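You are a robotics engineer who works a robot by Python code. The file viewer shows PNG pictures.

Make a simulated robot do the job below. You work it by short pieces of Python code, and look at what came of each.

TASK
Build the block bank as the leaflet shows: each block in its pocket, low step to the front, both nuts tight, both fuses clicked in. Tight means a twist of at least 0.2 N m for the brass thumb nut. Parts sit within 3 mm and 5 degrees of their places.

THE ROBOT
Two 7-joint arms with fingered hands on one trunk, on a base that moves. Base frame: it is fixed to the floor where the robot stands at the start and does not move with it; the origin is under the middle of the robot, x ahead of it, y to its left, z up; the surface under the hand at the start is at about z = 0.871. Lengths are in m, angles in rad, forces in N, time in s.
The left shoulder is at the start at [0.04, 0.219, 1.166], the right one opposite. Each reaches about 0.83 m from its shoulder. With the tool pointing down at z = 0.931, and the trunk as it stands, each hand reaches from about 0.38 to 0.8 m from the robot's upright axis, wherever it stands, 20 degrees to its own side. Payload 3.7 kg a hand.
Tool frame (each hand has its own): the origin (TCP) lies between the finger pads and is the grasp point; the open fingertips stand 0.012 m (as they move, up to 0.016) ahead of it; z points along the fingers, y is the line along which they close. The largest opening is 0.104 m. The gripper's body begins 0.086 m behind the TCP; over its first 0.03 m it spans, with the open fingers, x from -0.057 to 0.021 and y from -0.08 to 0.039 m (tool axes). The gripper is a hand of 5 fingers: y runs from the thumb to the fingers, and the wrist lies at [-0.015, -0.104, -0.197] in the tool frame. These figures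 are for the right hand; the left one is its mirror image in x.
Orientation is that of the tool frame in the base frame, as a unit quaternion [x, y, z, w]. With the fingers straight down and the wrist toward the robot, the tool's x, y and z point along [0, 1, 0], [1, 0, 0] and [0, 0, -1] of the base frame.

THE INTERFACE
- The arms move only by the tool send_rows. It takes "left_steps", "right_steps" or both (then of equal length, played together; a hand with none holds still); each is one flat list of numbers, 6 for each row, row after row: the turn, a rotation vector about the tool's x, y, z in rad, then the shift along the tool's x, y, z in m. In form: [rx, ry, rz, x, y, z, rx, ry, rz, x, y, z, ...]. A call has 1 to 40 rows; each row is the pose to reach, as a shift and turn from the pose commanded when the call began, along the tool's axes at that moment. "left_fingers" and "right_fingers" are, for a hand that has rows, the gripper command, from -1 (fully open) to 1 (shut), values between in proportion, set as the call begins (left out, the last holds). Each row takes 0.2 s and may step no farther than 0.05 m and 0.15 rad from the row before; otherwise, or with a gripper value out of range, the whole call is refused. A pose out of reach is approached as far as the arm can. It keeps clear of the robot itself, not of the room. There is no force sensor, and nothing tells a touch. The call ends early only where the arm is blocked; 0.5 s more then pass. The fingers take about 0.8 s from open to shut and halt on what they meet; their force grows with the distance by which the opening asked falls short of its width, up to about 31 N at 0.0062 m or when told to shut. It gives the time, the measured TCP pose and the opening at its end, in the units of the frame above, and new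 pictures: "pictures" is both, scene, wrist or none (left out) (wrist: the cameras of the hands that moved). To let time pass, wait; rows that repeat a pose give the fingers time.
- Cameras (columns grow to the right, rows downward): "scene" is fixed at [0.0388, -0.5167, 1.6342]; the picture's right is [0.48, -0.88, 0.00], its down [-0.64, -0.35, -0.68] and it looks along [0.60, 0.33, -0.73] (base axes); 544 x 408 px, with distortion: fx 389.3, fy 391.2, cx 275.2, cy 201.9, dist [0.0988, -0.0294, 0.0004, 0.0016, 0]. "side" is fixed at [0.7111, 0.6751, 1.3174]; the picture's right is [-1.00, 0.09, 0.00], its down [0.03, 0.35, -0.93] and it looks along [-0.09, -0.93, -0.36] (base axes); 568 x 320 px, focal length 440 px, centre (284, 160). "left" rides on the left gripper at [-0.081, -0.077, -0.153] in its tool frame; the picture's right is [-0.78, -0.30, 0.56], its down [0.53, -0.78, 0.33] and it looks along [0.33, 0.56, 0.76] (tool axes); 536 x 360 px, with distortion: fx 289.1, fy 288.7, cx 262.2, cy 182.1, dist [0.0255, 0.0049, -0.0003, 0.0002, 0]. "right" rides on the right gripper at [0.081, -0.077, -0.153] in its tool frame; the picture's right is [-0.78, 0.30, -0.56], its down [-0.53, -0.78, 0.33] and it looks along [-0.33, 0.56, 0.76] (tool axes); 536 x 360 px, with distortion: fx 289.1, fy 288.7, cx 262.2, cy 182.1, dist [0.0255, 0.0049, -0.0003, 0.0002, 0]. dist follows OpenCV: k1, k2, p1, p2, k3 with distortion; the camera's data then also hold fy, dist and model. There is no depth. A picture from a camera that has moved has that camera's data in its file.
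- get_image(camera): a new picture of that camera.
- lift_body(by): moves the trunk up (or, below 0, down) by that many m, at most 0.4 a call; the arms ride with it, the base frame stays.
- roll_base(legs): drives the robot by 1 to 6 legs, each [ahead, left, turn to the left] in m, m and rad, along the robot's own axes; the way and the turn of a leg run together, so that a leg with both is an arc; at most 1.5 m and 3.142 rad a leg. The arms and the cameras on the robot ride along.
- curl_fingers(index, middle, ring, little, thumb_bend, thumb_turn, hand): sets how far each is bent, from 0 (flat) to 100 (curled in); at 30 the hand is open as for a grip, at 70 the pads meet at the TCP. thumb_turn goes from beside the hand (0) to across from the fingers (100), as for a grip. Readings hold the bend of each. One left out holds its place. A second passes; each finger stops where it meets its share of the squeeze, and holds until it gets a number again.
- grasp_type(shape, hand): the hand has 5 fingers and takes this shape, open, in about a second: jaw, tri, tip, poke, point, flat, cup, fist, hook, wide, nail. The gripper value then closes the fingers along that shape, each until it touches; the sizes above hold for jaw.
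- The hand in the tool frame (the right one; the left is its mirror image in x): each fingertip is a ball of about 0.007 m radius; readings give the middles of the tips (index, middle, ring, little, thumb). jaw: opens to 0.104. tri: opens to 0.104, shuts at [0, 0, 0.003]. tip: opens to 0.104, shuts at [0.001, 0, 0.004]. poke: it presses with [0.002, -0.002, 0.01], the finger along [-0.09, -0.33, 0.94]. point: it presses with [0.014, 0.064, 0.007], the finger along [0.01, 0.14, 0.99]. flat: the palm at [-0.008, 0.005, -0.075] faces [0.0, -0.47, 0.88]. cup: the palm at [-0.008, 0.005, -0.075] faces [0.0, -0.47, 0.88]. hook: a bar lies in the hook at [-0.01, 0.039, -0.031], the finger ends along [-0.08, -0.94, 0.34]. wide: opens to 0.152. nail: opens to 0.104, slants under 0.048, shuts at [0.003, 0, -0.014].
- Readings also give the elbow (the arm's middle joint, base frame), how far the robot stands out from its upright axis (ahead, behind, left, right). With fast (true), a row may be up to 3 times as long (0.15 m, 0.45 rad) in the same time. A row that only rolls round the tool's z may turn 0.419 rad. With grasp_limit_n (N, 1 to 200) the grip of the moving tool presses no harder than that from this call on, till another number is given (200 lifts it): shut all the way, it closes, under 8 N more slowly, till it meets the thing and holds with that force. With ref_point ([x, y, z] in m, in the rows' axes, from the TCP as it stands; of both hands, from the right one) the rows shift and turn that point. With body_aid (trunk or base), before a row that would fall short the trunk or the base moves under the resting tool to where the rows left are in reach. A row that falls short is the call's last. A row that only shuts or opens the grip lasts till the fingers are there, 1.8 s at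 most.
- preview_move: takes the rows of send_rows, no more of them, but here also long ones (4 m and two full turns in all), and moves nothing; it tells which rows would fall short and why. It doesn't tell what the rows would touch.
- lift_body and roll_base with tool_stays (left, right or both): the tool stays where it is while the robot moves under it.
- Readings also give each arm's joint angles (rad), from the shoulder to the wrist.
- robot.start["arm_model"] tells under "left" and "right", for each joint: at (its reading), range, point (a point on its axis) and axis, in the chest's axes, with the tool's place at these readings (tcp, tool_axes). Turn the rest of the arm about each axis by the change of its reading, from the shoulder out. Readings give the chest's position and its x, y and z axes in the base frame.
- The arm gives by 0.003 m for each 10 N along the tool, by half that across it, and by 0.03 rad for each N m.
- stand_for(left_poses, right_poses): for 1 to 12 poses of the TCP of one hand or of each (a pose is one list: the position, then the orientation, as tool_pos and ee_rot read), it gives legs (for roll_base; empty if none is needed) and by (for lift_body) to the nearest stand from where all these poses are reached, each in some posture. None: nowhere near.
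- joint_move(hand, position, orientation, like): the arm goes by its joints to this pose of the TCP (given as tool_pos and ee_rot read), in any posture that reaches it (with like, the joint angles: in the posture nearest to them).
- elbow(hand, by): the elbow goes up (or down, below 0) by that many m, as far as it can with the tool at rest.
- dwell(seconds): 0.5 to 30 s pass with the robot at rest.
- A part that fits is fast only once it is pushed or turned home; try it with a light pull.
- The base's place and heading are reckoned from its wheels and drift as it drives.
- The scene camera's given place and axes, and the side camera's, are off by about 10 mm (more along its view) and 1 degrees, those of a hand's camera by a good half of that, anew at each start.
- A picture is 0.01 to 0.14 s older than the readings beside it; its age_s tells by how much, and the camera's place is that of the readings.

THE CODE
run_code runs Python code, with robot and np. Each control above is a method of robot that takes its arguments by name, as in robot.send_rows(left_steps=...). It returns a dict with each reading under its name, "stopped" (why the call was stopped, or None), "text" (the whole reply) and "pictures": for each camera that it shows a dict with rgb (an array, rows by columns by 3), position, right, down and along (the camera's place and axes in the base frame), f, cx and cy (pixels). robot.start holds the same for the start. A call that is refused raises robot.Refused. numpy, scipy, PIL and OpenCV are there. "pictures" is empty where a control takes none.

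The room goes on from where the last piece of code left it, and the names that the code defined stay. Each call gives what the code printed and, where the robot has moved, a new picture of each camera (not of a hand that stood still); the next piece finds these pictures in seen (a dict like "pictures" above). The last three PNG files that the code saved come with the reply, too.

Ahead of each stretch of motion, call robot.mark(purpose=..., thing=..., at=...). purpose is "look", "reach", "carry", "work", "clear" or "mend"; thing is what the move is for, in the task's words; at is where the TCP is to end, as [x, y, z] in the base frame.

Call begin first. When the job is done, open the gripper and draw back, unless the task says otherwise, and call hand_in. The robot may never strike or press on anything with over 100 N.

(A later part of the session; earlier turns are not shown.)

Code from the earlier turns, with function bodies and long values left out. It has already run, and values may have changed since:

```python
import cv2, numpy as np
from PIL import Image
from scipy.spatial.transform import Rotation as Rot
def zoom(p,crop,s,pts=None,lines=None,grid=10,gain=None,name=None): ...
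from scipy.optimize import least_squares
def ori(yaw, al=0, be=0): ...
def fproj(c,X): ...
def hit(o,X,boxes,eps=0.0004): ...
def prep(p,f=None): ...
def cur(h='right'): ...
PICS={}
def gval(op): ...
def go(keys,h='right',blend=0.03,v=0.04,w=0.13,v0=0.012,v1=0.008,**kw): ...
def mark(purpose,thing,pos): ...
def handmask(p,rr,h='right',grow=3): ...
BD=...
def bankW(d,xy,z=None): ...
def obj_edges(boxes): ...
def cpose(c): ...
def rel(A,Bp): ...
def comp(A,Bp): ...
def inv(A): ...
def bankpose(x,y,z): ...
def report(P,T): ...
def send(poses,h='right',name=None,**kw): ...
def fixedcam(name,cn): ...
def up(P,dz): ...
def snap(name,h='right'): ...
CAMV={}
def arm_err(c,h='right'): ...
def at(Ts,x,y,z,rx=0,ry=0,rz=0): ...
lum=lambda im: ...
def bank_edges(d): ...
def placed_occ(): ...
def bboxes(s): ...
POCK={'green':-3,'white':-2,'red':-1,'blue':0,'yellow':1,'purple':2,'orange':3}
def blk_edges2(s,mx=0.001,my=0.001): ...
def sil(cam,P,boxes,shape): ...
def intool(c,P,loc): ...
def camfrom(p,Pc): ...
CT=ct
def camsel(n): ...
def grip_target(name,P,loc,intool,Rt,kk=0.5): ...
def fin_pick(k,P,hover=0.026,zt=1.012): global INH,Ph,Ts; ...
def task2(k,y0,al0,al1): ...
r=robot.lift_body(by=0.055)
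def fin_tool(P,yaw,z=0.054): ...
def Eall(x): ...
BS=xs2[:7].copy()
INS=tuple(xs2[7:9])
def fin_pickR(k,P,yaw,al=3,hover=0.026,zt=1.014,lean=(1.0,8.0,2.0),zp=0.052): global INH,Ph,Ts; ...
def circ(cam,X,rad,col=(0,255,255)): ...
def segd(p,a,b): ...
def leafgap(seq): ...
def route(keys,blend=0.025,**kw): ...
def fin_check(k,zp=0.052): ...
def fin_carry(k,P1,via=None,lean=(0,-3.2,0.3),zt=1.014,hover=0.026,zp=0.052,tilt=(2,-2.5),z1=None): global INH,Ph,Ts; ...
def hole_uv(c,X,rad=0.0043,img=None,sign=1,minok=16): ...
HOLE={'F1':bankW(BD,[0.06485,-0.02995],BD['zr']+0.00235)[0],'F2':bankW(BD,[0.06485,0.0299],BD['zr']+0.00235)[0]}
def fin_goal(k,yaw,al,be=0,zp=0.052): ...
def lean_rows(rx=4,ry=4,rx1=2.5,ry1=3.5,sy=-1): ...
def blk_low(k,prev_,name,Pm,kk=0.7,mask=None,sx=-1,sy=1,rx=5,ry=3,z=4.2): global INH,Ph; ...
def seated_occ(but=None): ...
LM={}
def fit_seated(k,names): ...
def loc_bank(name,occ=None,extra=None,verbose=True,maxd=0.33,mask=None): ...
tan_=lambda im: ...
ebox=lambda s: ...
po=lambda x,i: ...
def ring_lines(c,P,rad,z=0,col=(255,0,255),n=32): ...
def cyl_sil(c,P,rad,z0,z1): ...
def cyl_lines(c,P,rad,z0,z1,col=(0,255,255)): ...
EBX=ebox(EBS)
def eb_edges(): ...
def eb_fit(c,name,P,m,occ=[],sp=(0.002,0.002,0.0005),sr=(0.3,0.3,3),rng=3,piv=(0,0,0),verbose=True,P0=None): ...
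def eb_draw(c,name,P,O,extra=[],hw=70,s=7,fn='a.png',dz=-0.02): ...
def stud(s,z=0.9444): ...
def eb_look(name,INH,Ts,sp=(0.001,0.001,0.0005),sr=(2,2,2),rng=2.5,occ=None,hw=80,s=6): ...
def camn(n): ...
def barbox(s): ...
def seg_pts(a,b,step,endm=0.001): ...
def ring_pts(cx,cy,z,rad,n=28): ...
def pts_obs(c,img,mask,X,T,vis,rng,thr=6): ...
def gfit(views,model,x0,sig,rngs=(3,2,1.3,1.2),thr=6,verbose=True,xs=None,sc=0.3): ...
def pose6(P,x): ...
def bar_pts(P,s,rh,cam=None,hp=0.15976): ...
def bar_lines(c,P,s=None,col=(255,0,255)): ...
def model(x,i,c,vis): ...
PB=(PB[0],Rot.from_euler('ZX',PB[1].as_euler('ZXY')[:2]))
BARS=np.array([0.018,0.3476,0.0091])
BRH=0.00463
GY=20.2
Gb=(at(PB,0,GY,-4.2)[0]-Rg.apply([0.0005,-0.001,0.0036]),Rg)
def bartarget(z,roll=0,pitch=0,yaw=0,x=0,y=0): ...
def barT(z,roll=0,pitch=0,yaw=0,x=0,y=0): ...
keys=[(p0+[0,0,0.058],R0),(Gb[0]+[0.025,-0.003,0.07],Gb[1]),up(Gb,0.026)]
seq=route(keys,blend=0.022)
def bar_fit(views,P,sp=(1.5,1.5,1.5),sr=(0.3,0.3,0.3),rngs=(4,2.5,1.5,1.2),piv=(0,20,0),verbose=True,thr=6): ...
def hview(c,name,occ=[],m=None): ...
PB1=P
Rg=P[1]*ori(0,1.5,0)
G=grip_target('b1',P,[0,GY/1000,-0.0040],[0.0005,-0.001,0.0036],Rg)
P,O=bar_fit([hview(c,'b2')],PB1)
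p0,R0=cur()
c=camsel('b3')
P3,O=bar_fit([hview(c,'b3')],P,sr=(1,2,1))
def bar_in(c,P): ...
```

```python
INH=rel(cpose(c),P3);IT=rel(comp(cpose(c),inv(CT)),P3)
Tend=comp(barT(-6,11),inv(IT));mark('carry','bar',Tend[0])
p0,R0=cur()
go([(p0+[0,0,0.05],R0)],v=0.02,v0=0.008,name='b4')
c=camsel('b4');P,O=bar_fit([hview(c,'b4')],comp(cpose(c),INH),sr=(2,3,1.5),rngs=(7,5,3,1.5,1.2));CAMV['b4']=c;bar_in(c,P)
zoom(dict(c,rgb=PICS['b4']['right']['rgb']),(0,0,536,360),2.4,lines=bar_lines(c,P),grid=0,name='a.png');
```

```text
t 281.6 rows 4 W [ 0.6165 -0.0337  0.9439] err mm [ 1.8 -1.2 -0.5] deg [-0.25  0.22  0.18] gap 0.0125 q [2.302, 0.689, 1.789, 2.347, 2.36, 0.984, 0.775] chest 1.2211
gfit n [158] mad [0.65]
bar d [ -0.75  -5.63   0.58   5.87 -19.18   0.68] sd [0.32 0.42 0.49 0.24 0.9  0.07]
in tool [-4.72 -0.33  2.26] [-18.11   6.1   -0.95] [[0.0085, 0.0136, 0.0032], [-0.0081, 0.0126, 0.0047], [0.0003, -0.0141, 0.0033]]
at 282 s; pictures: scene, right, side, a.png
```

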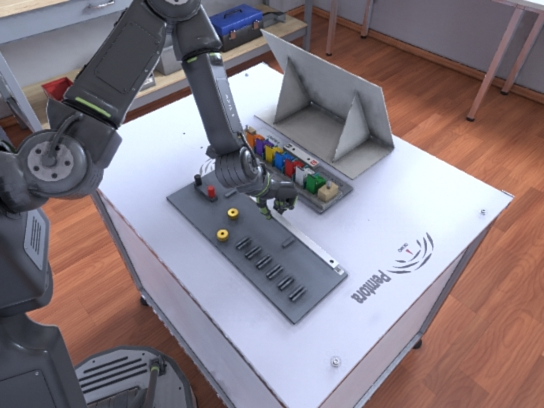

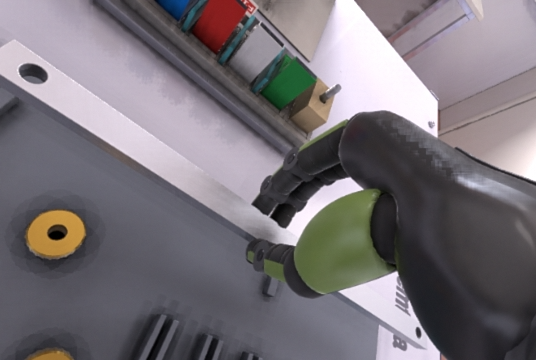

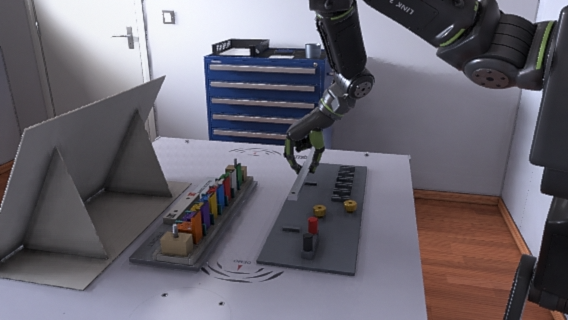

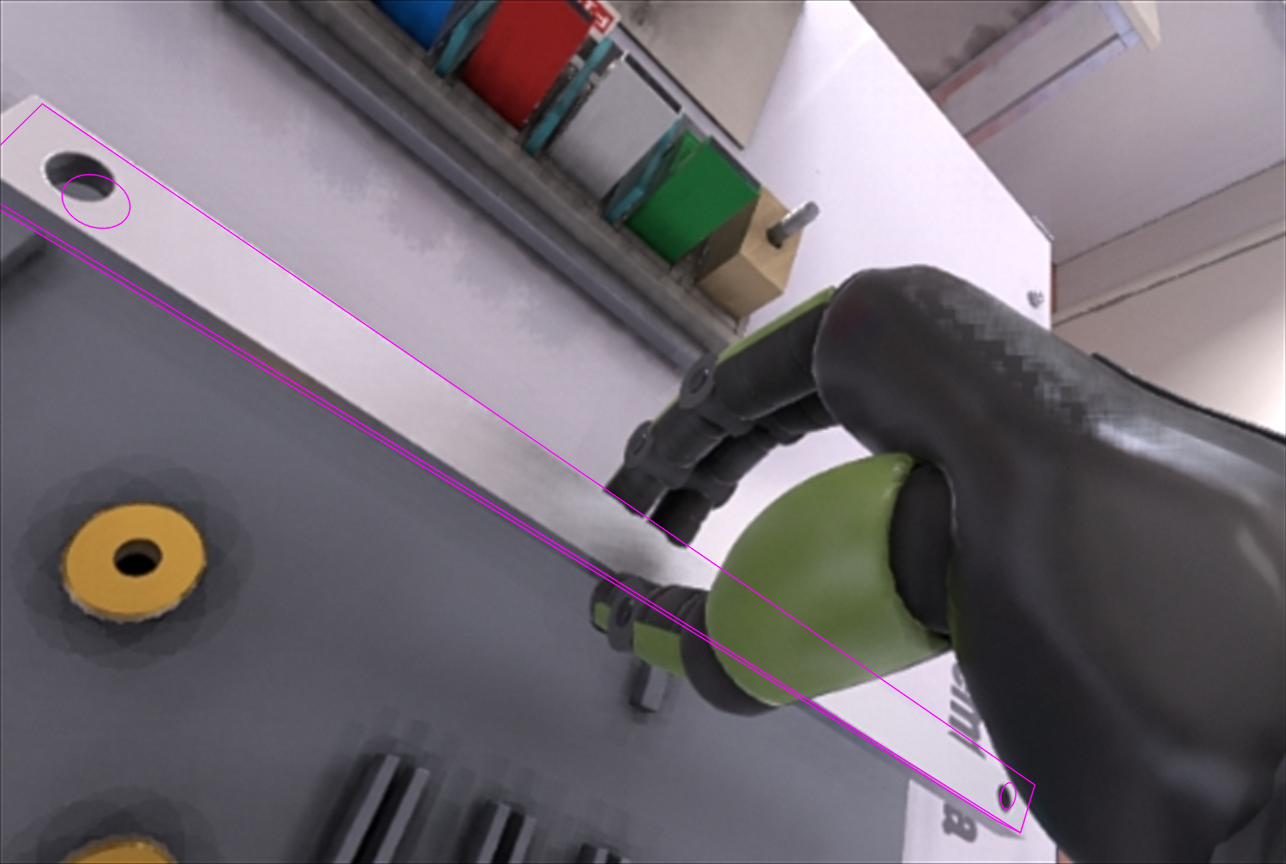

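```python
cc=dict(c,rgb=PICS['b4']['right']['rgb'])
ims=[np.array(zoom(cc,cr,7,grid=10,gain=0.8)) for cr in[(0,30,80,110),(225,180,305,260),(360,280,440,360)]]
ims.append(np.array(zoom(PICS['b4']['side'],(265,130,345,210),7,grid=10,gain=0.7)))
Image.fromarray(np.vstack([np.hstack(ims[:2]),np.hstack(ims[2:4])])).save('b.png')
best=None
for roll in(-20,-10,0,10,20):
    P0=at(at(at(comp(cpose(c),INH),0,20,-4),0,0,0,4,roll,0),0,-20,4)
    # align to the two holes first
    f=lambda x:np.r_[(fproj(c,np.array([at(pose6(P0,x),0,159.76,0)[0],at(pose6(P0,x),0,-159.76,0)[0]]))-[[33,73],[419,332]]).ravel(),x[:3]/2,x[3]/5,x[4]/1,x[5]/3]
    P1=pose6(P0,least_squares(f,np.zeros(6)).x)
    P,O=bar_fit([hview(c,'b4')],P1,sr=(2,5,1.5),rngs=(4,3,2,1.5,1.2));bar_in(c,P)
```

```text
gfit n [260] mad [0.08]
bar d [-0.07  0.25 -1.08 -0.12 21.44 -0.16] sd [0.05 0.2  0.32 0.13 0.36 0.05]
in tool [ 0.53 -0.51  3.47] [ 2.51  5.02 -0.76] [[0.0085, 0.0136, 0.0032], [-0.0081, 0.0126, 0.0047], [0.0003, -0.0141, 0.0033]]
gfit n [260] mad [0.08]
bar d [ 0.05  0.17 -0.96 -0.05 11.5  -0.15] sd [0.1  0.2  0.3  0.13 0.36 0.06]
in tool [ 0.52 -0.52  3.46] [ 2.56  5.02 -0.77] [[0.0085, 0.0136, 0.0032], [-0.0081, 0.0126, 0.0047], [0.0003, -0.0141, 0.0033]]
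gfit n [260] mad [0.08]
bar d [ 0.09  0.04 -0.76  0.04  1.56 -0.11] sd [0.15 0.2  0.28 0.12 0.36 0.07]
in tool [ 0.52 -0.52  3.46] [ 2.61  5.02 -0.77] [[0.0085, 0.0136, 0.0032], [-0.0081, 0.0126, 0.0047], [0.0003, -0.0141, 0.0033]]
gfit n [260] mad [0.08]
bar d [ 0.02 -0.13 -0.52  0.16 -8.38 -0.04] sd [0.2  0.2  0.25 0.11 0.36 0.08]
in tool [ 0.52 -0.52  3.46] [ 2.66  5.02 -0.77] [[0.0085, 0.0136, 0.0032], [-0.0081, 0.0126, 0.0047], [0.0003, -0.0141, 0.0033]]
gfit n [261] mad [0.08]
bar d [ -0.16  -0.34  -0.3    0.28 -18.33   0.06] sd [0.23 0.2  0.21 0.11 0.36 0.09]
in tool [ 0.53 -0.52  3.47] [ 2.7   5.02 -0.77] [[0.0085, 0.0136, 0.0032], [-0.0081, 0.0126, 0.0047], [0.0003, -0.0141, 0.0033]]
at 282 s; pictures: b.png
```

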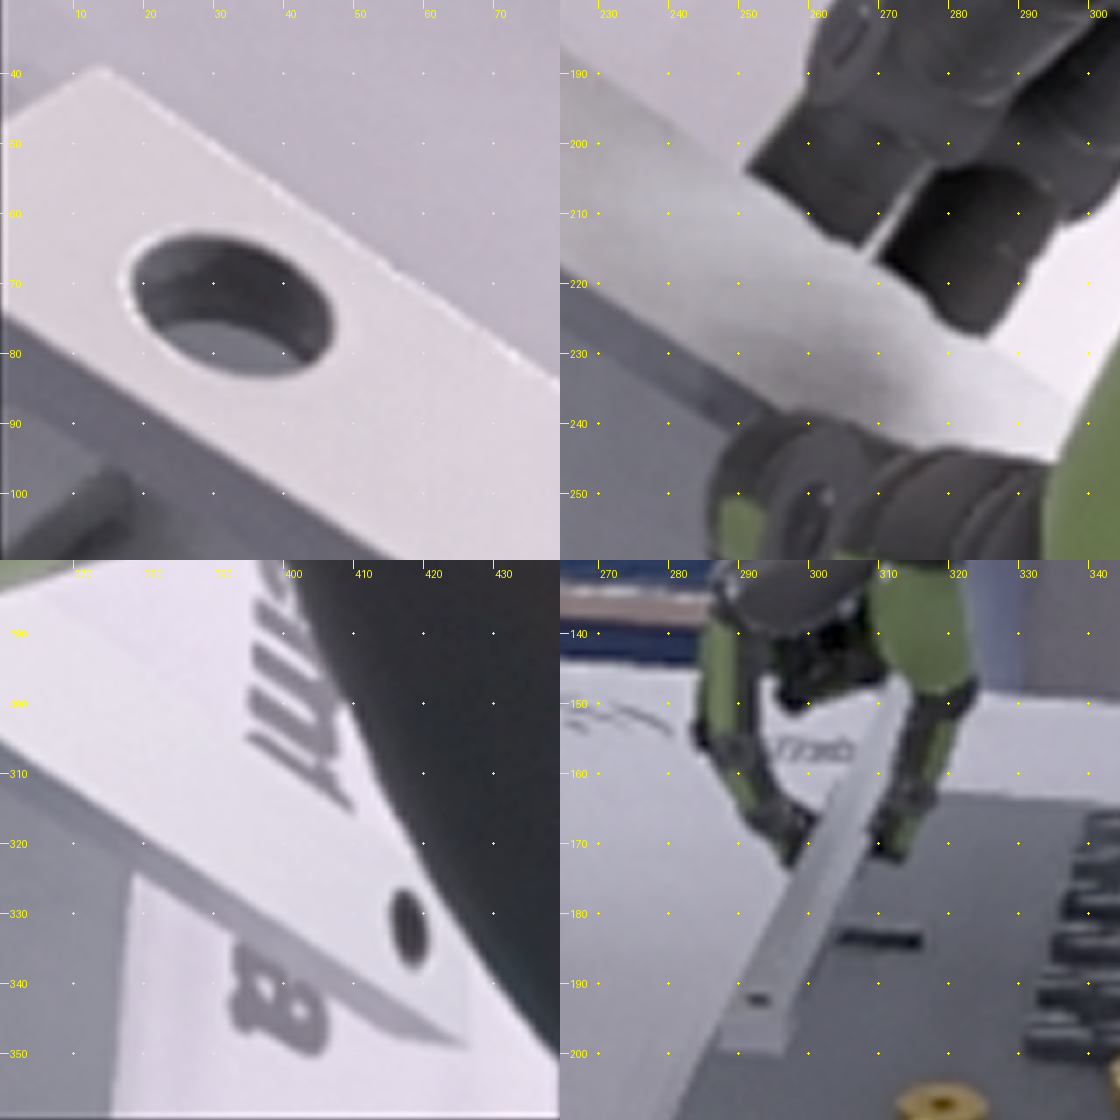

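```python
P4=P
import time
time.sleep(2.0)
o=snap('b4b');print(o['t'] if 't' in o else o['text'][:200])
c=camsel('b4b');P,O=bar_fit([hview(c,'b4b')],P4,sr=(2,3,1.5),rngs=(3,2,1.5,1.2));bar_in(c,P);print(P[0],P[1].as_euler('ZXY',degrees=True))
zoom(dict(c,rgb=PICS['b4b']['right']['rgb']),(0,0,536,360),2.4,lines=bar_lines(c,P),grid=0,name='a.png');
```

```text
taken
gfit n [259] mad [0.08]
bar d [-0.03 -0.03  0.04  0.02 -0.01  0.01] sd [0.16 0.2  0.28 0.12 0.36 0.07]
in tool [ 0.49 -0.55  3.44] [ 2.69  5.04 -0.79] [[0.0085, 0.0136, 0.0032], [-0.0081, 0.0126, 0.0047], [0.0003, -0.0141, 0.0033]]
[ 0.6152 -0.0531  0.9437] [0.0651 2.9028 3.3577]
at 282 s; pictures: a.png
```

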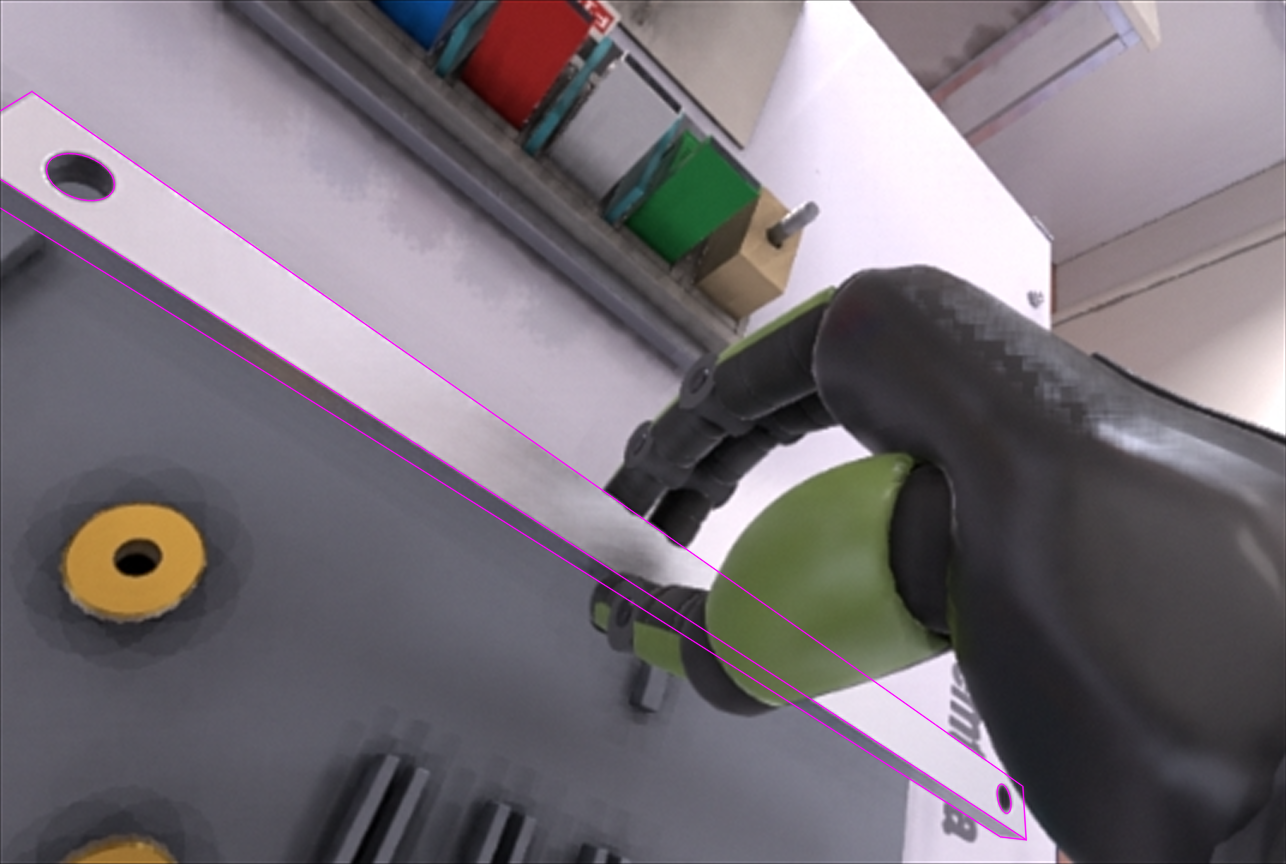

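```python
CAMV['b4b']=c;INH=rel(cpose(c),P);IT=rel(comp(cpose(c),inv(CT)),P);IT4=IT
Tw=comp(barT(18,13,0),inv(IT));p0,R0=cur()
T1=comp(barT(32,5,0,x=-150,y=-135),inv(IT));T2=comp(barT(32,12,0,x=-25,y=-15),inv(IT))
keys=[T1,T2,Tw];seq=route(keys,blend=0.03,v=0.028,acc=0.008,v0=0.006,v1=0.005)
for s in seq:
    Q=comp(s,IT);print(np.round(s[0],3),round(at(Q,0,174,-9)[0][2],3),round(at(Q,0,-174,-9)[0][2],3))
```

```text
rows 13 leaflet gap 0.109 every row is in reach
[ 0.618 -0.029  0.951] 0.949 0.933
[ 0.625 -0.022  0.962] 0.958 0.948
[ 0.637 -0.01   0.978] 0.971 0.967
[0.655 0.008 0.985] 0.976 0.976
[0.675 0.027 0.985] 0.976 0.976
[0.695 0.045 0.985] 0.976 0.976
[0.714 0.064 0.985] 0.976 0.976
[0.734 0.082 0.985] 0.976 0.976
[0.751 0.099 0.985] 0.976 0.976
[0.766 0.111 0.983] 0.974 0.974
[0.777 0.118 0.978] 0.969 0.969
[0.785 0.123 0.973] 0.965 0.965
[0.79  0.126 0.971] 0.962 0.962
at 282 s; pictures: scene, side
```

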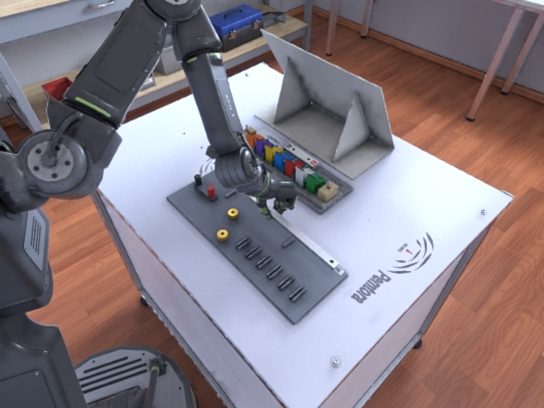

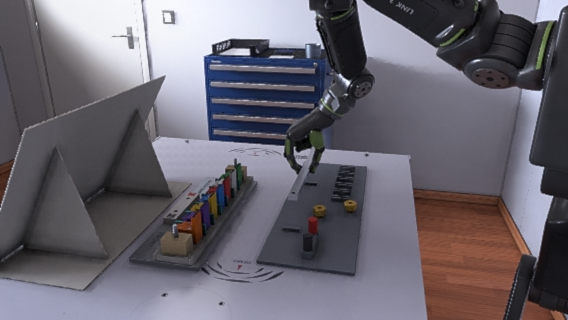

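```python
send(seq,name='b5')
def bar_sil(c,P,grow=5):
    m=np.zeros((360,536),np.uint8);lo,hi=barbox(BARS)[0];ys=np.linspace(lo[1],hi[1],13)
    m=sil(c,P,[(np.array([lo[0],a,lo[2]]),np.array([hi[0],b,hi[2]])) for a,b in zip(ys[:-1],ys[1:])],(360,536))
    return cv2.dilate(m,np.ones((2*grow+1,2*grow+1),np.uint8))
def bar_report(P):
    S=bankpose(0,0,0.9444)
    print('L bottom',np.round(rel(stud(1),at(P,0,159.76,-9.1))[0]*1000,2),'R bottom',np.round(rel(stud(-1),at(P,0,-159.76,-9.1))[0]*1000,2),'yaw,pitch,roll',np.round(rel(S,P)[1].as_euler('ZXY',degrees=True),2))
c0=camsel('b5');P,O=bar_fit([hview(c0,'b5')],comp(cpose(c0),INH),sr=(2,3,1.5),rngs=(5,3,2,1.5,1.2));bar_in(c0,P);INH5=rel(cpose(c0),P);bar_report(P)
zoom(dict(c0,rgb=PICS['b5']['right']['rgb']),(0,0,536,360),2.4,lines=bar_lines(c0,P),grid=0,name='a.png');
```

```text
t 285.0 rows 13 W [0.7897 0.1259 0.9706] err mm [ 0.   0.3 -0.1] deg [-0.13  0.22  0.05] gap 0.0125 q [2.74, 0.829, 2.395, 1.614, 2.077, -0.391, 0.991] chest 1.2205
gfit n [287] mad [0.08]
bar d [-0.18 -0.21 -0.13  0.45  0.56 -0.46] sd [0.13 0.19 0.23 0.1  0.34 0.06]
in tool [ 0.33 -0.77  3.57] [ 3.28  5.49 -0.35] [[0.0092, 0.0132, 0.004], [-0.0103, 0.0133, 0.004], [0.0003, -0.0141, 0.0033]]
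L bottom [ 0.98  0.01 18.55] R bottom [-1.94 -0.01 17.1 ] yaw,pitch,roll [-0.52  0.26 13.67]
at 285 s; pictures: scene, right, side, a.png
```

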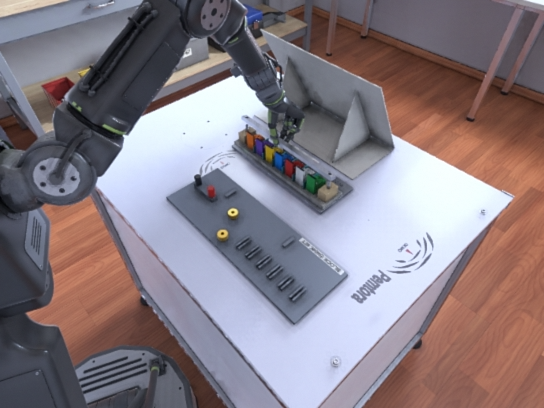

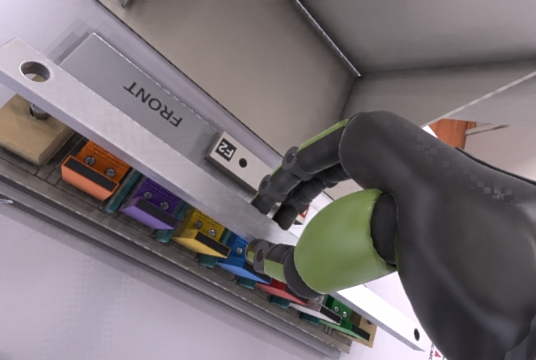

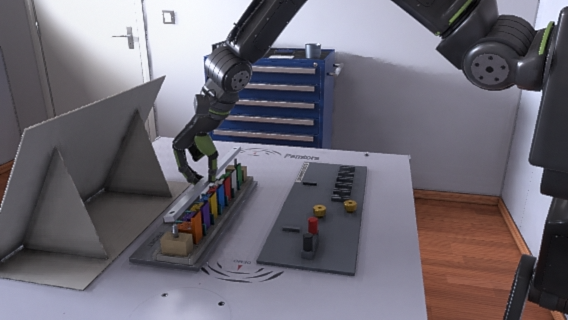

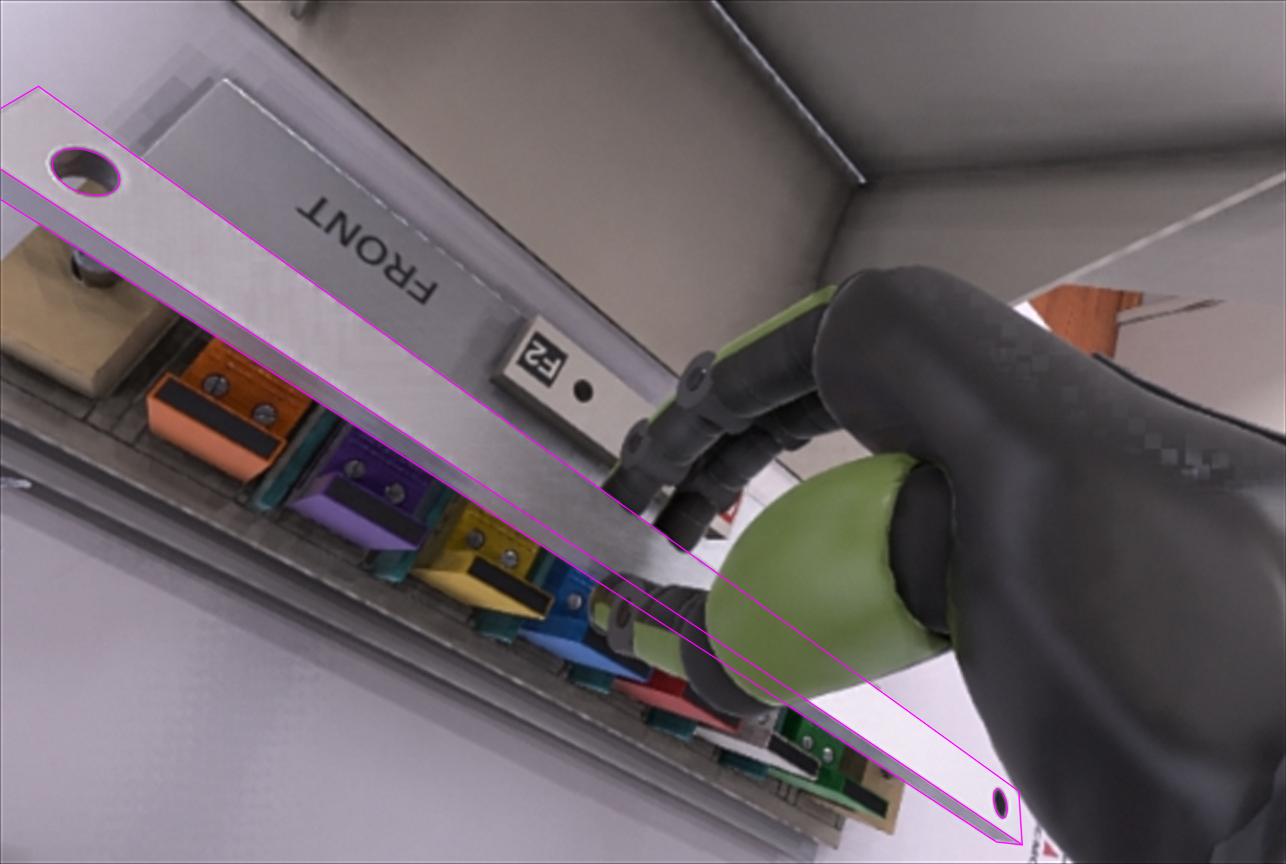

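```python
LM['ebL']=stud(1,0.922);LM['ebR']=stud(-1,0.922)
def scene_pts():
    Xs_,Ts_=[],[];E=blk_edges2(BS,*INS);E=E[E[:,:,2].max(1)>0.013]
    for k in POCK:
        P=LM[k]
        for a,b in E:
            if np.linalg.norm(b-a)<0.004:continue
            X,T=seg_pts(a,b,0.0015,0.0012);Xs_.append(P[0]+P[1].apply(X));Ts_.append(P[1].apply(T))
    for k in('ebL','ebR'):
        P=LM[k]
        for a,b in obj_edges(EBX):
            X,T=seg_pts(a,b,0.0015,0.0012);Xs_.append(P[0]+P[1].apply(X));Ts_.append(P[1].apply(T))
    for k in('F1','F2'):
        X,T=ring_pts(*HOLE[k],0.00425,20);Xs_.append(X);Ts_.append(T)
    return np.vstack(Xs_),np.vstack(Ts_)
print(HOLE)
def scene_occ(): return [(*bankpose(0,0,0),[-0.037,-0.179,0.87],[0.037,0.179,BD['zr']])]+[(o[0],o[1],np.array(o[2])+[0.001,0.001,0],np.array(o[3])-0.001) for o in placed_occ()[:6]]+[(*LM[k],*b_) for k in POCK for b_ in bboxes(BS)]+[(*LM[k],*EBX[0]) for k in('ebL','ebR')]+[(*stud(s,0),[-0.003,-0.003,0.88],[0.003,0.003,0.944]) for s in(-1,1)]
```

```text
{'F1': array([0.8518, 0.0751, 0.8971]), 'F2': array([0.8522, 0.135 , 0.8971])}
at 285 s; pictures: none, as the robot has not moved
```

```python
SX,ST=scene_pts();SO=scene_occ()
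def stud_pts(c,z0=0.923,z1=0.9432):
    Xs_,Ts_=[],[]
    for s in(-1,1):
        P=stud(s,0)
        for e in cyl_sil(c,P,0.004,z0,z1):
            X,T=seg_pts(*e,0.0008,0.0003);Xs_.append(P[0]+P[1].apply(X));Ts_.append(P[1].apply(T))
    return np.vstack(Xs_),np.vstack(Ts_)
def loc2(name,c0,m,sp=1.5,sr=0.25,rngs=(3,2,1.3,1.2),cn='right',occ=[],verbose=True,xs=None,studs=True):
    p=PICS[name][cn];X2,T2=stud_pts(c0) if studs else (np.zeros((0,3)),np.zeros((0,3)));X=np.vstack([SX,X2]);T=np.vstack([ST,T2]);vis=~hit(c0['position'],X,SO+list(occ))
    X,T=X[vis],T[vis];piv=(comp(cpose(c0),inv(CT))[0] if cn=='right' else bankpose(0,0,0.93)[0],Rot.identity())
    def mod(x,i,c,v):
        Q=pose6(piv,x);return Q[0]+Q[1].apply(X-piv[0]),T,np.ones(len(X),bool)
    x,sd,O=gfit([(c0,prep(p),m,[])],mod,np.zeros(6),[sp]*3+[sr]*3,rngs=rngs,thr=7,verbose=verbose,xs=xs)
    Dl=comp(pose6(piv,x),inv(piv));c=camfrom(dict(c0,rgb=p['rgb']),comp(inv(Dl),cpose(c0)))
    if verbose:print('loc2 corr',np.round(-x,2),'sd',np.round(sd,2))
    return c,O[0]
def scene_lines(c,col=(0,255,0)):
    out=[];E=blk_edges2(BS,*INS)
    for k in LM:
        for e in(E if k in POCK else obj_edges(EBX)):
            X=LM[k][0]+LM[k][1].apply(e)
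            if not hit(c['position'],X.mean(0)[None],SO)[0] and ((X-c['position'])@c['along']).min()>0.05:out.append((*fproj(c,X),col))
    for s in(-1,1):
        if (stud(s)[0]-c['position'])@c['along']>0.05:out+=cyl_lines(c,stud(s),0.004,-0.022,-0.001)+ring_lines(c,stud(s),0.003,col=(0,255,255))
    for k in('F1','F2'):
        if (HOLE[k]-c['position'])@c['along']>0.05:out+=ring_lines(c,(HOLE[k],Rot.identity()),0.00425,col=col)
    return out
def bar_look(name,INH,sr=(1.5,2,1),rngs=(4,2.5,1.5,1.2),draw=True):
    c0=camsel(name);P,O=bar_fit([hview(c0,name)],comp(cpose(c0),INH),sp=(1,1,0.5),sr=sr,rngs=rngs);bar_in(c0,P);I_=rel(cpose(c0),P)
    m=handmask(PICS[name]['right'],PICS[name]['r'],grow=2)|bar_sil(c0,P,2)
    c,O=loc2(name,c0,m);CAMV[name]=c;P=comp(cpose(c),I_);bar_report(P);print('arm err',np.round(arm_err(c)*1000,2))
    if draw:
        Ls=scene_lines(c)+bar_lines(c,P);a=np.array(zoom(c,(0,40,240,250),4,lines=Ls,grid=0,gain=0.8));b=np.array(zoom(c,(290,255,440,360),8,lines=Ls,grid=0,gain=0.8));Image.fromarray(a).save('a.png');Image.fromarray(b).save('b.png')
    return P,I_
Ph,INH5=bar_look('b5',INH5)
c=loc_bank('b5',extra=bar_sil(c0,P,4));bar_report(comp(cpose(c),INH5))
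```

```text
gfit n [287] mad [0.08]
bar d [-0.   -0.    0.    0.    0.01  0.  ] sd [0.12 0.17 0.21 0.09 0.34 0.06]
in tool [ 0.32 -0.77  3.57] [ 3.28  5.49 -0.36] [[0.0092, 0.0132, 0.004], [-0.0103, 0.0133, 0.004], [0.0003, -0.0141, 0.0033]]
gfit n [868] mad [0.28]
loc2 corr [-1.04  0.21 -0.2   0.01  0.13  0.03] sd [0.05 0.06 0.14 0.06 0.07 0.01]
L bottom [-0.16  0.21 18.39] R bottom [-2.91  0.18 16.89] yaw,pitch,roll [-0.49  0.27 13.81]
arm err [-1.03  0.35 -0.22]
bank fit 78 holes [[-0.15, 0.05]] mad 0.31 blocks [(34, 0.33), (48, 0.29), (28, 0.56), (27, 0.69), (40, 0.77), (41, 0.76), (3, 0.82)] corr [-0.89 -0.4  -1.85 -3.85 -7.34 -0.52] sd [0.1  0.18 0.32]
L bottom [ 0.22 -0.43 16.17] R bottom [-2.86 -0.45 15.9 ] yaw,pitch,roll [-0.55  0.05 13.26]
at 285 s; pictures: a.png, b.png
```

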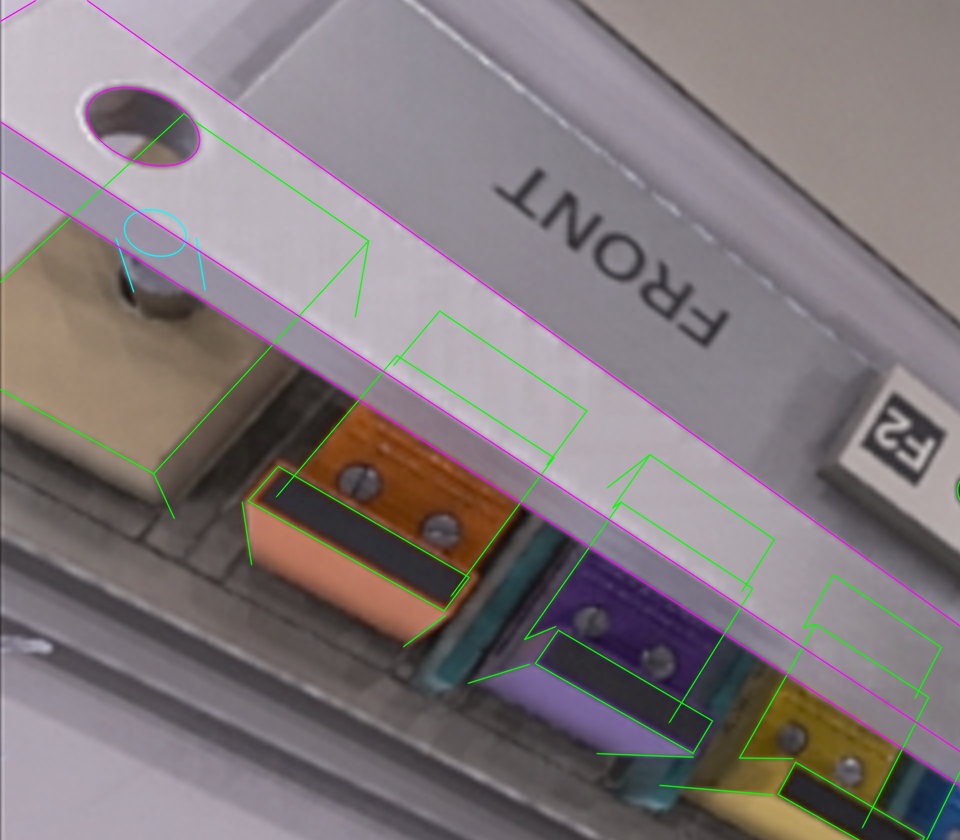

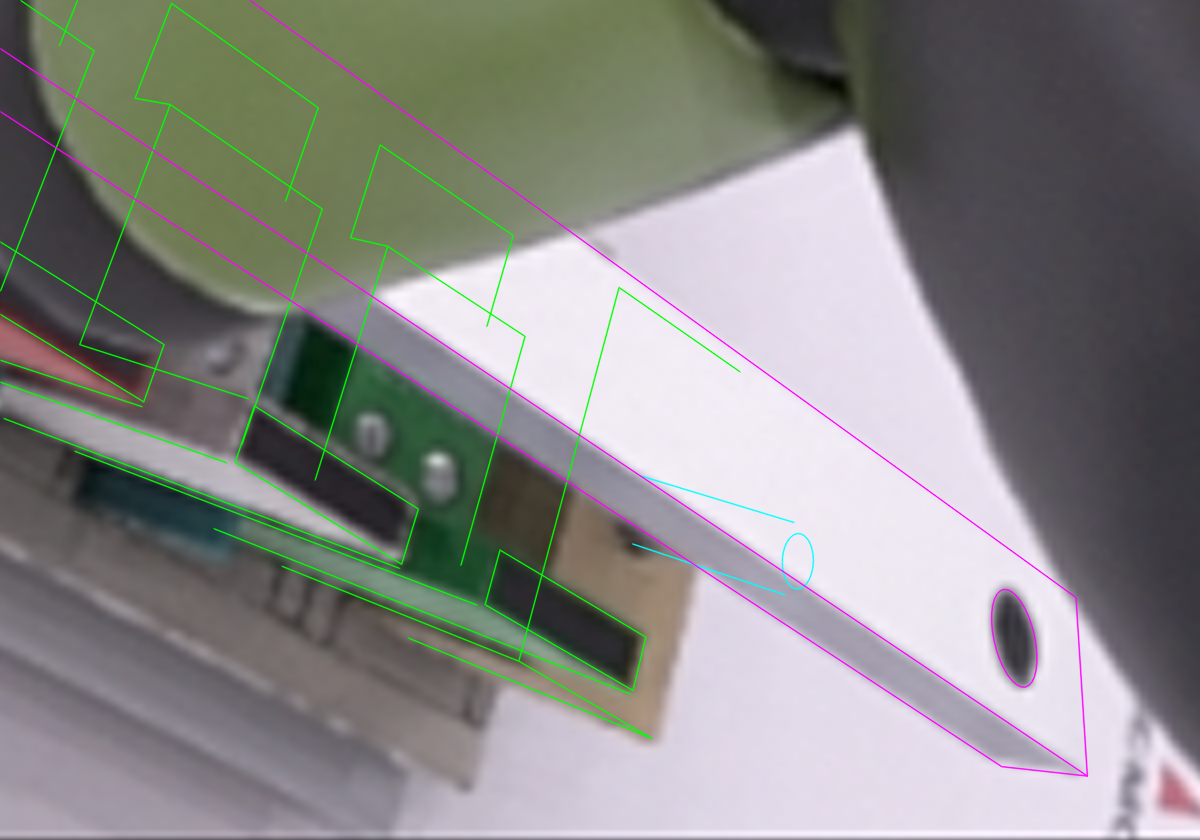

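```python
c=CAMV['b5']=loc2('b5',c0,handmask(PICS['b5']['right'],r,grow=2)|bar_sil(c0,comp(cpose(c0),INH5),2))[0]
Ph=comp(cpose(c),INH5)
m=handmask(PICS['b5']['right'],r,grow=2)|bar_sil(c,Ph,2)
P,O=eb_fit(c,'b5',at(LM['ebL'],-1.5,0,-0.5),m,SO[:1],sp=(0.002,0.002,0.002),sr=(0.3,0.3,2),rng=5);report(P,LM['ebL'])
cs=fixedcam('b5','side')
ms=np.zeros((320,568),np.uint8);ms[:186,:]=0
ms|=cv2.dilate(sil(cs,Ph,barbox(BARS),(320,568)),np.ones((5,5),np.uint8));ms[:186,165:222]=1
cs2,O=loc2('b5',cs,ms,sp=3,sr=0.3,cn='side',rngs=(3,2,1.2,1.0))
Ls=scene_lines(cs2)+bar_lines(cs2,Ph)
a=np.array(zoom(cs2,(150,195,215,265),13,lines=Ls,grid=0,gain=0.7));b=np.array(zoom(cs2,(215,135,255,205),13,lines=Ls,grid=0,gain=0.7));Image.fromarray(np.hstack([a,b])).save('a.png')
a=np.array(zoom(cs2,(150,195,215,265),13,grid=0,gain=0.7));b=np.array(zoom(cs2,(215,135,255,205),13,grid=0,gain=0.7));Image.fromarray(np.hstack([a,b])).save('b.png')
```

```text
gfit n [868] mad [0.28]
loc2 corr [-1.04  0.21 -0.2   0.01  0.13  0.03] sd [0.05 0.06 0.14 0.06 0.07 0.01]
obj fit [41, 17] mad [0.14, 0.1] d mm [-0.65  0.79  0.15] deg [-0.02 -0.02  0.8 ] sd [0.24 0.22 0.81] [0.29 0.3  0.42]
offset from target mm [-2.15  0.79 -0.35] deg [-0.02 -0.02  0.8 ]
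gfit n [1133] mad [0.23]
loc2 corr [-0.55  2.02  1.17 -0.25  0.11  0.08] sd [0.59 1.46 0.76 0.08 0.13 0.06]
at 285 s; pictures: a.png, b.png
```

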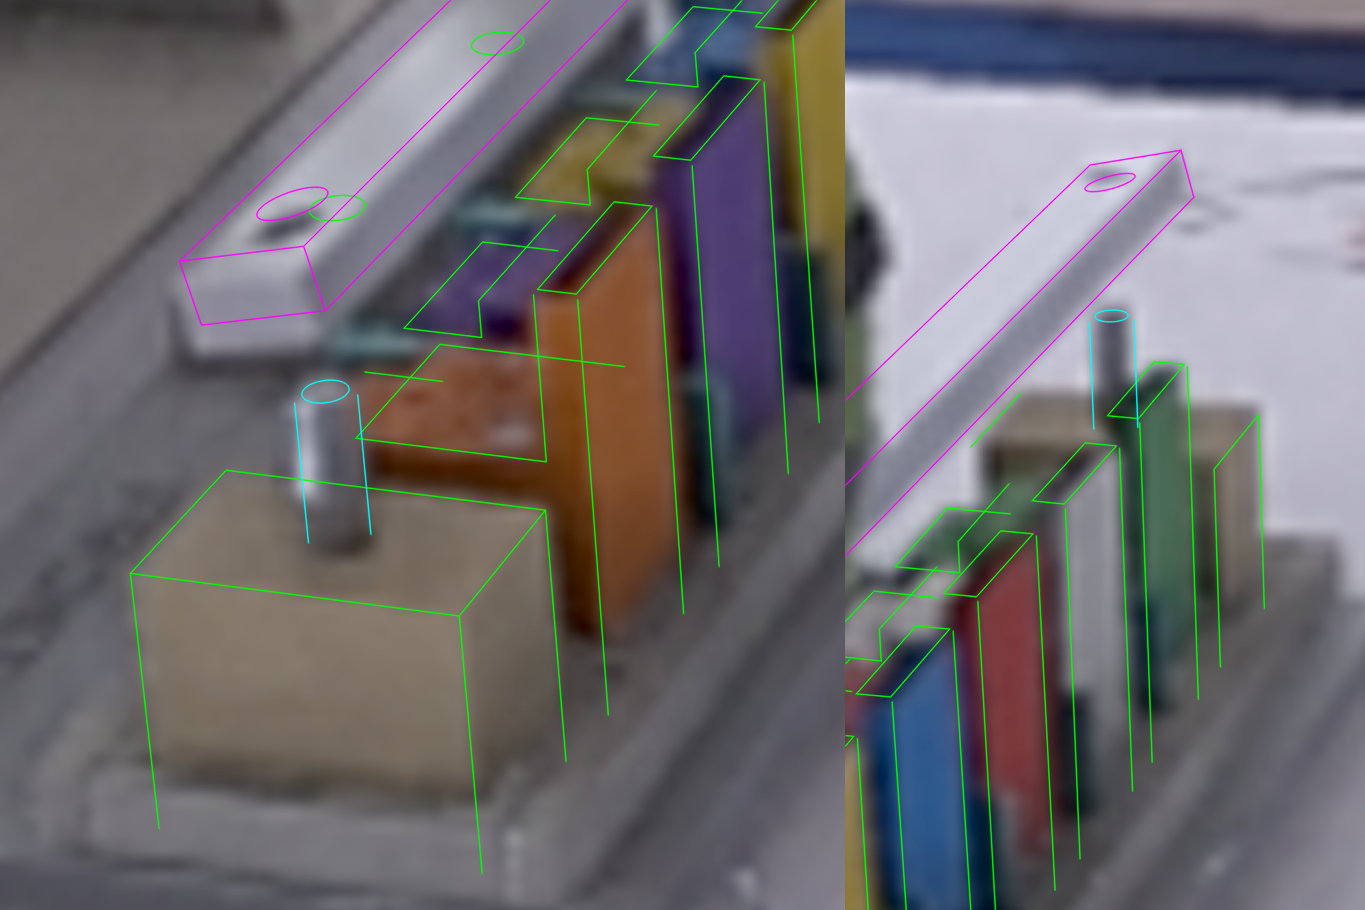

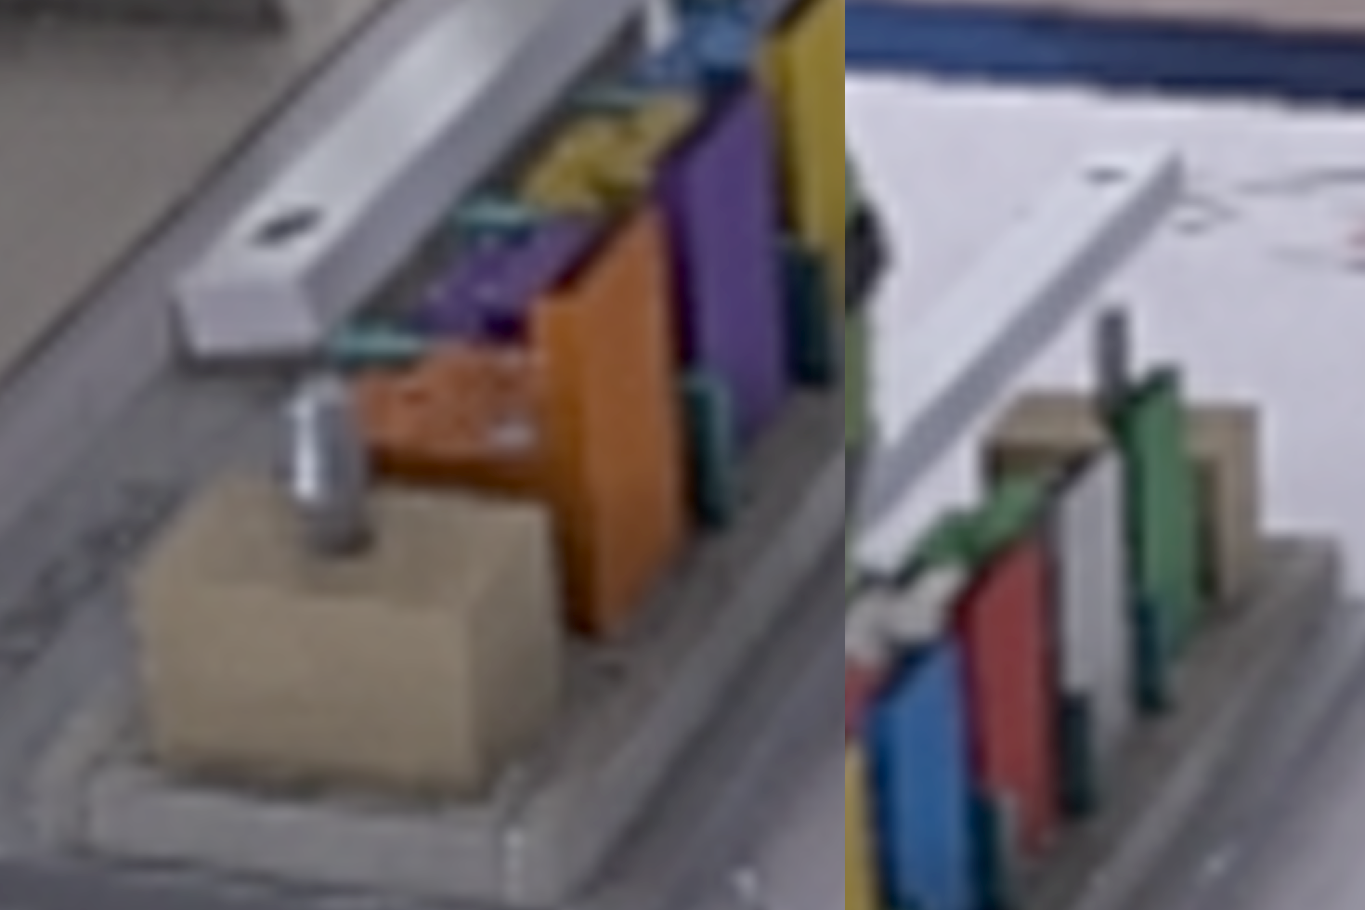

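```python
BE=bank_edges(BD);print(len(BE),BE[0],BE[-1])
KS=list(POCK)+['ebL','ebR']
def part_pts(k):
    E=blk_edges2(BS,*INS) if k in POCK else obj_edges(EBX)
    if k in POCK:E=E[E[:,:,2].max(1)>0.013]
    L=[seg_pts(a,b,0.002,0.0012) for a,b in E if np.linalg.norm(b-a)>=0.004];return np.vstack([l[0] for l in L]),np.vstack([l[1] for l in L])
PP={k:part_pts(k) for k in KS}
L=[seg_pts(*bankW(BD,e[:2]),0.003,0.0015) for e in BE]+[ring_pts(*HOLE[k],0.00425,20) for k in('F1','F2')]
FX,FT=np.vstack([l[0] for l in L]),np.vstack([l[1] for l in L])
def joint(name,Pbar,ch,cs,ms,xs=None,rngs=(3,2,1.3,1.1),spb=0.35,verbose=True,extra=None):
    pivs=[(comp(cpose(ch),inv(CT))[0],Rot.identity()),(bankpose(0,0,0.93)[0],Rot.identity())];cams=[ch,cs];SP=[stud_pts(c) for c in cams]
    Pb_=at(Pbar,0,20,0);barP=lambda x:at(pose6(Pb_,x[12:18]),0,-20,0)
    MR={k:LM[k][1].as_matrix() for k in KS}
    def mod(x,i,c,v):
        Xs_,Ts_=[FX,SP[i][0]],[FT,SP[i][1]]
        for j,k in enumerate(KS):
            d=x[18+4*j:22+4*j];Xl=PP[k][0];a=np.radians(d[3]);Xs_.append((Xl+d[:3]/1000+a*np.c_[-Xl[:,1],Xl[:,0],0*Xl[:,0]])@MR[k].T+LM[k][0]);Ts_.append(PP[k][1]@MR[k].T)
        P=barP(x);Xb,Tb,_=bar_pts(P,BARS,BRH);X=np.vstack(Xs_+[Xb]);T=np.vstack(Ts_+[Tb]);Q=pose6(pivs[i],x[6*i:6*i+6]);vis=None
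        if v:
            cp=comp(inv(comp(Q,inv(pivs[i]))),cpose(c))[0];lo,hi=barbox(BARS)[0];ns=len(X)-len(Xb)
            vis=~hit(cp,X,SO);vis[:ns]&=~hit(cp,X[:ns],[(*P,lo-0.0012,hi+0.0012)]);vis[ns:]&=~hit(cp,X[ns:],[(*P,lo,hi)])
        return Q[0]+Q[1].apply(X-pivs[i][0]),T,vis
    V=[(ch,prep(PICS[name]['right']),handmask(PICS[name]['right'],PICS[name]['r'],grow=2),[]),(cs,prep(PICS[name]['side']),ms,[])]
    sig=np.r_[[2]*3,[0.3]*3,[1.5]*3,[0.15]*3,[3]*3,[1,2,1],np.tile([spb,spb,spb,0.6],7),np.tile([0.6,0.6,0.4,1],2)]
    x,sd,O=gfit(V,mod,np.zeros(len(sig)),sig,rngs=rngs,thr=7,xs=xs,verbose=verbose)
    C=[camfrom(dict(c,rgb=PICS[name][cn]['rgb']),comp(inv(comp(pose6(pv,x[6*i:6*i+6]),inv(pv))),cpose(c))) for i,(c,pv,cn) in enumerate(zip(cams,pivs,['right','side']))]
    if verbose:print('hand',np.round(-x[:6],2),'side',np.round(-x[6:12],2),'bar sd',np.round(sd[12:18],2));bar_report(barP(x))
    return barP(x),C,x
ms=np.zeros((320,568),np.uint8);cv2.fillPoly(ms,[np.array([(168,100),(222,100),(222,165),(216,184),(186,187),(168,150)],np.int32)],1)
cb=loc_bank('b5',extra=bar_sil(c0,comp(cpose(c0),INH5),4))
t0=time.time();Pj,Cj,xj=joint('b5',comp(cpose(cb),INH5),cb,cs2,ms);print(time.time()-t0);print(np.round(xj[18:].reshape(-1,4),2),KS)
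bar_in(Cj[0],Pj);print('arm err',arm_err(Cj[0])*1000)
```

```text
78 [[-0.0239 -0.174 ]
 [ 0.0239 -0.174 ]
 [ 0.     -1.    ]] [[ 0.0372  0.148 ]
 [ 0.0372  0.172 ]
 [-1.      0.    ]]
bank fit 78 holes [[-0.15, 0.05]] mad 0.31 blocks [(34, 0.33), (48, 0.29), (28, 0.56), (27, 0.69), (40, 0.77), (41, 0.76), (3, 0.82)] corr [-0.89 -0.4  -1.85 -3.85 -7.34 -0.52] sd [0.1  0.18 0.32]
gfit n [1063, 1248] mad [0.16, 0.2]
hand [-0.12  0.67  1.14 -0.03  0.56  0.06] side [-0.24  0.23  0.05  0.16  0.12 -0.01] bar sd [0.12 0.13 0.16 0.06 0.33 0.04]
L bottom [ 0.49  0.84 15.43] R bottom [-2.87  0.83 17.57] yaw,pitch,roll [-0.6  -0.38 13.2 ]
18.876670122146606
[[-0.02 -0.29 -0.   -0.64]
 [ 0.33  0.09 -0.08 -0.32]
 [ 0.04  0.18 -0.37 -0.21]
 [-0.15  0.31 -0.57 -0.21]
 [-0.25  0.27 -0.55 -0.29]
 [-0.03 -0.07  0.11 -0.11]
 [-0.06 -0.44  0.24  0.1 ]
 [-0.28  0.15  0.63  0.38]
 [-0.63 -1.    0.49  0.01]] ['green', 'white', 'red', 'blue', 'yellow', 'purple', 'orange', 'ebL', 'ebR']
in tool [ 1.04 -0.33  4.27] [ 2.68  5.13 -0.13] [[0.0092, 0.0132, 0.004], [-0.0103, 0.0133, 0.004], [0.0003, -0.0141, 0.0033]]
arm err [-0.9827  0.4164 -0.7369]
at 285 s; pictures: none, as the robot has not moved
```

```python
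def bar_show(P,C):
    c,cs_=C;Ls=scene_lines(c)+bar_lines(c,P);a=np.array(zoom(c,(0,40,140,200),5,lines=Ls,grid=0,gain=0.8));b=np.array(zoom(c,(340,260,440,360),8,lines=Ls,grid=0,gain=0.8));Image.fromarray(np.hstack([a,b])).save('a.png')
    Ls=scene_lines(cs_)+bar_lines(cs_,P);a=np.array(zoom(cs_,(155,200,205,250),16,lines=Ls,grid=0,gain=0.7));b=np.array(zoom(cs_,(215,135,255,185),16,lines=Ls,grid=0,gain=0.7));Image.fromarray(np.hstack([a,b])).save('b.png')
bar_show(Pj,Cj)
```

```text
at 285 s; pictures: a.png, b.png
```

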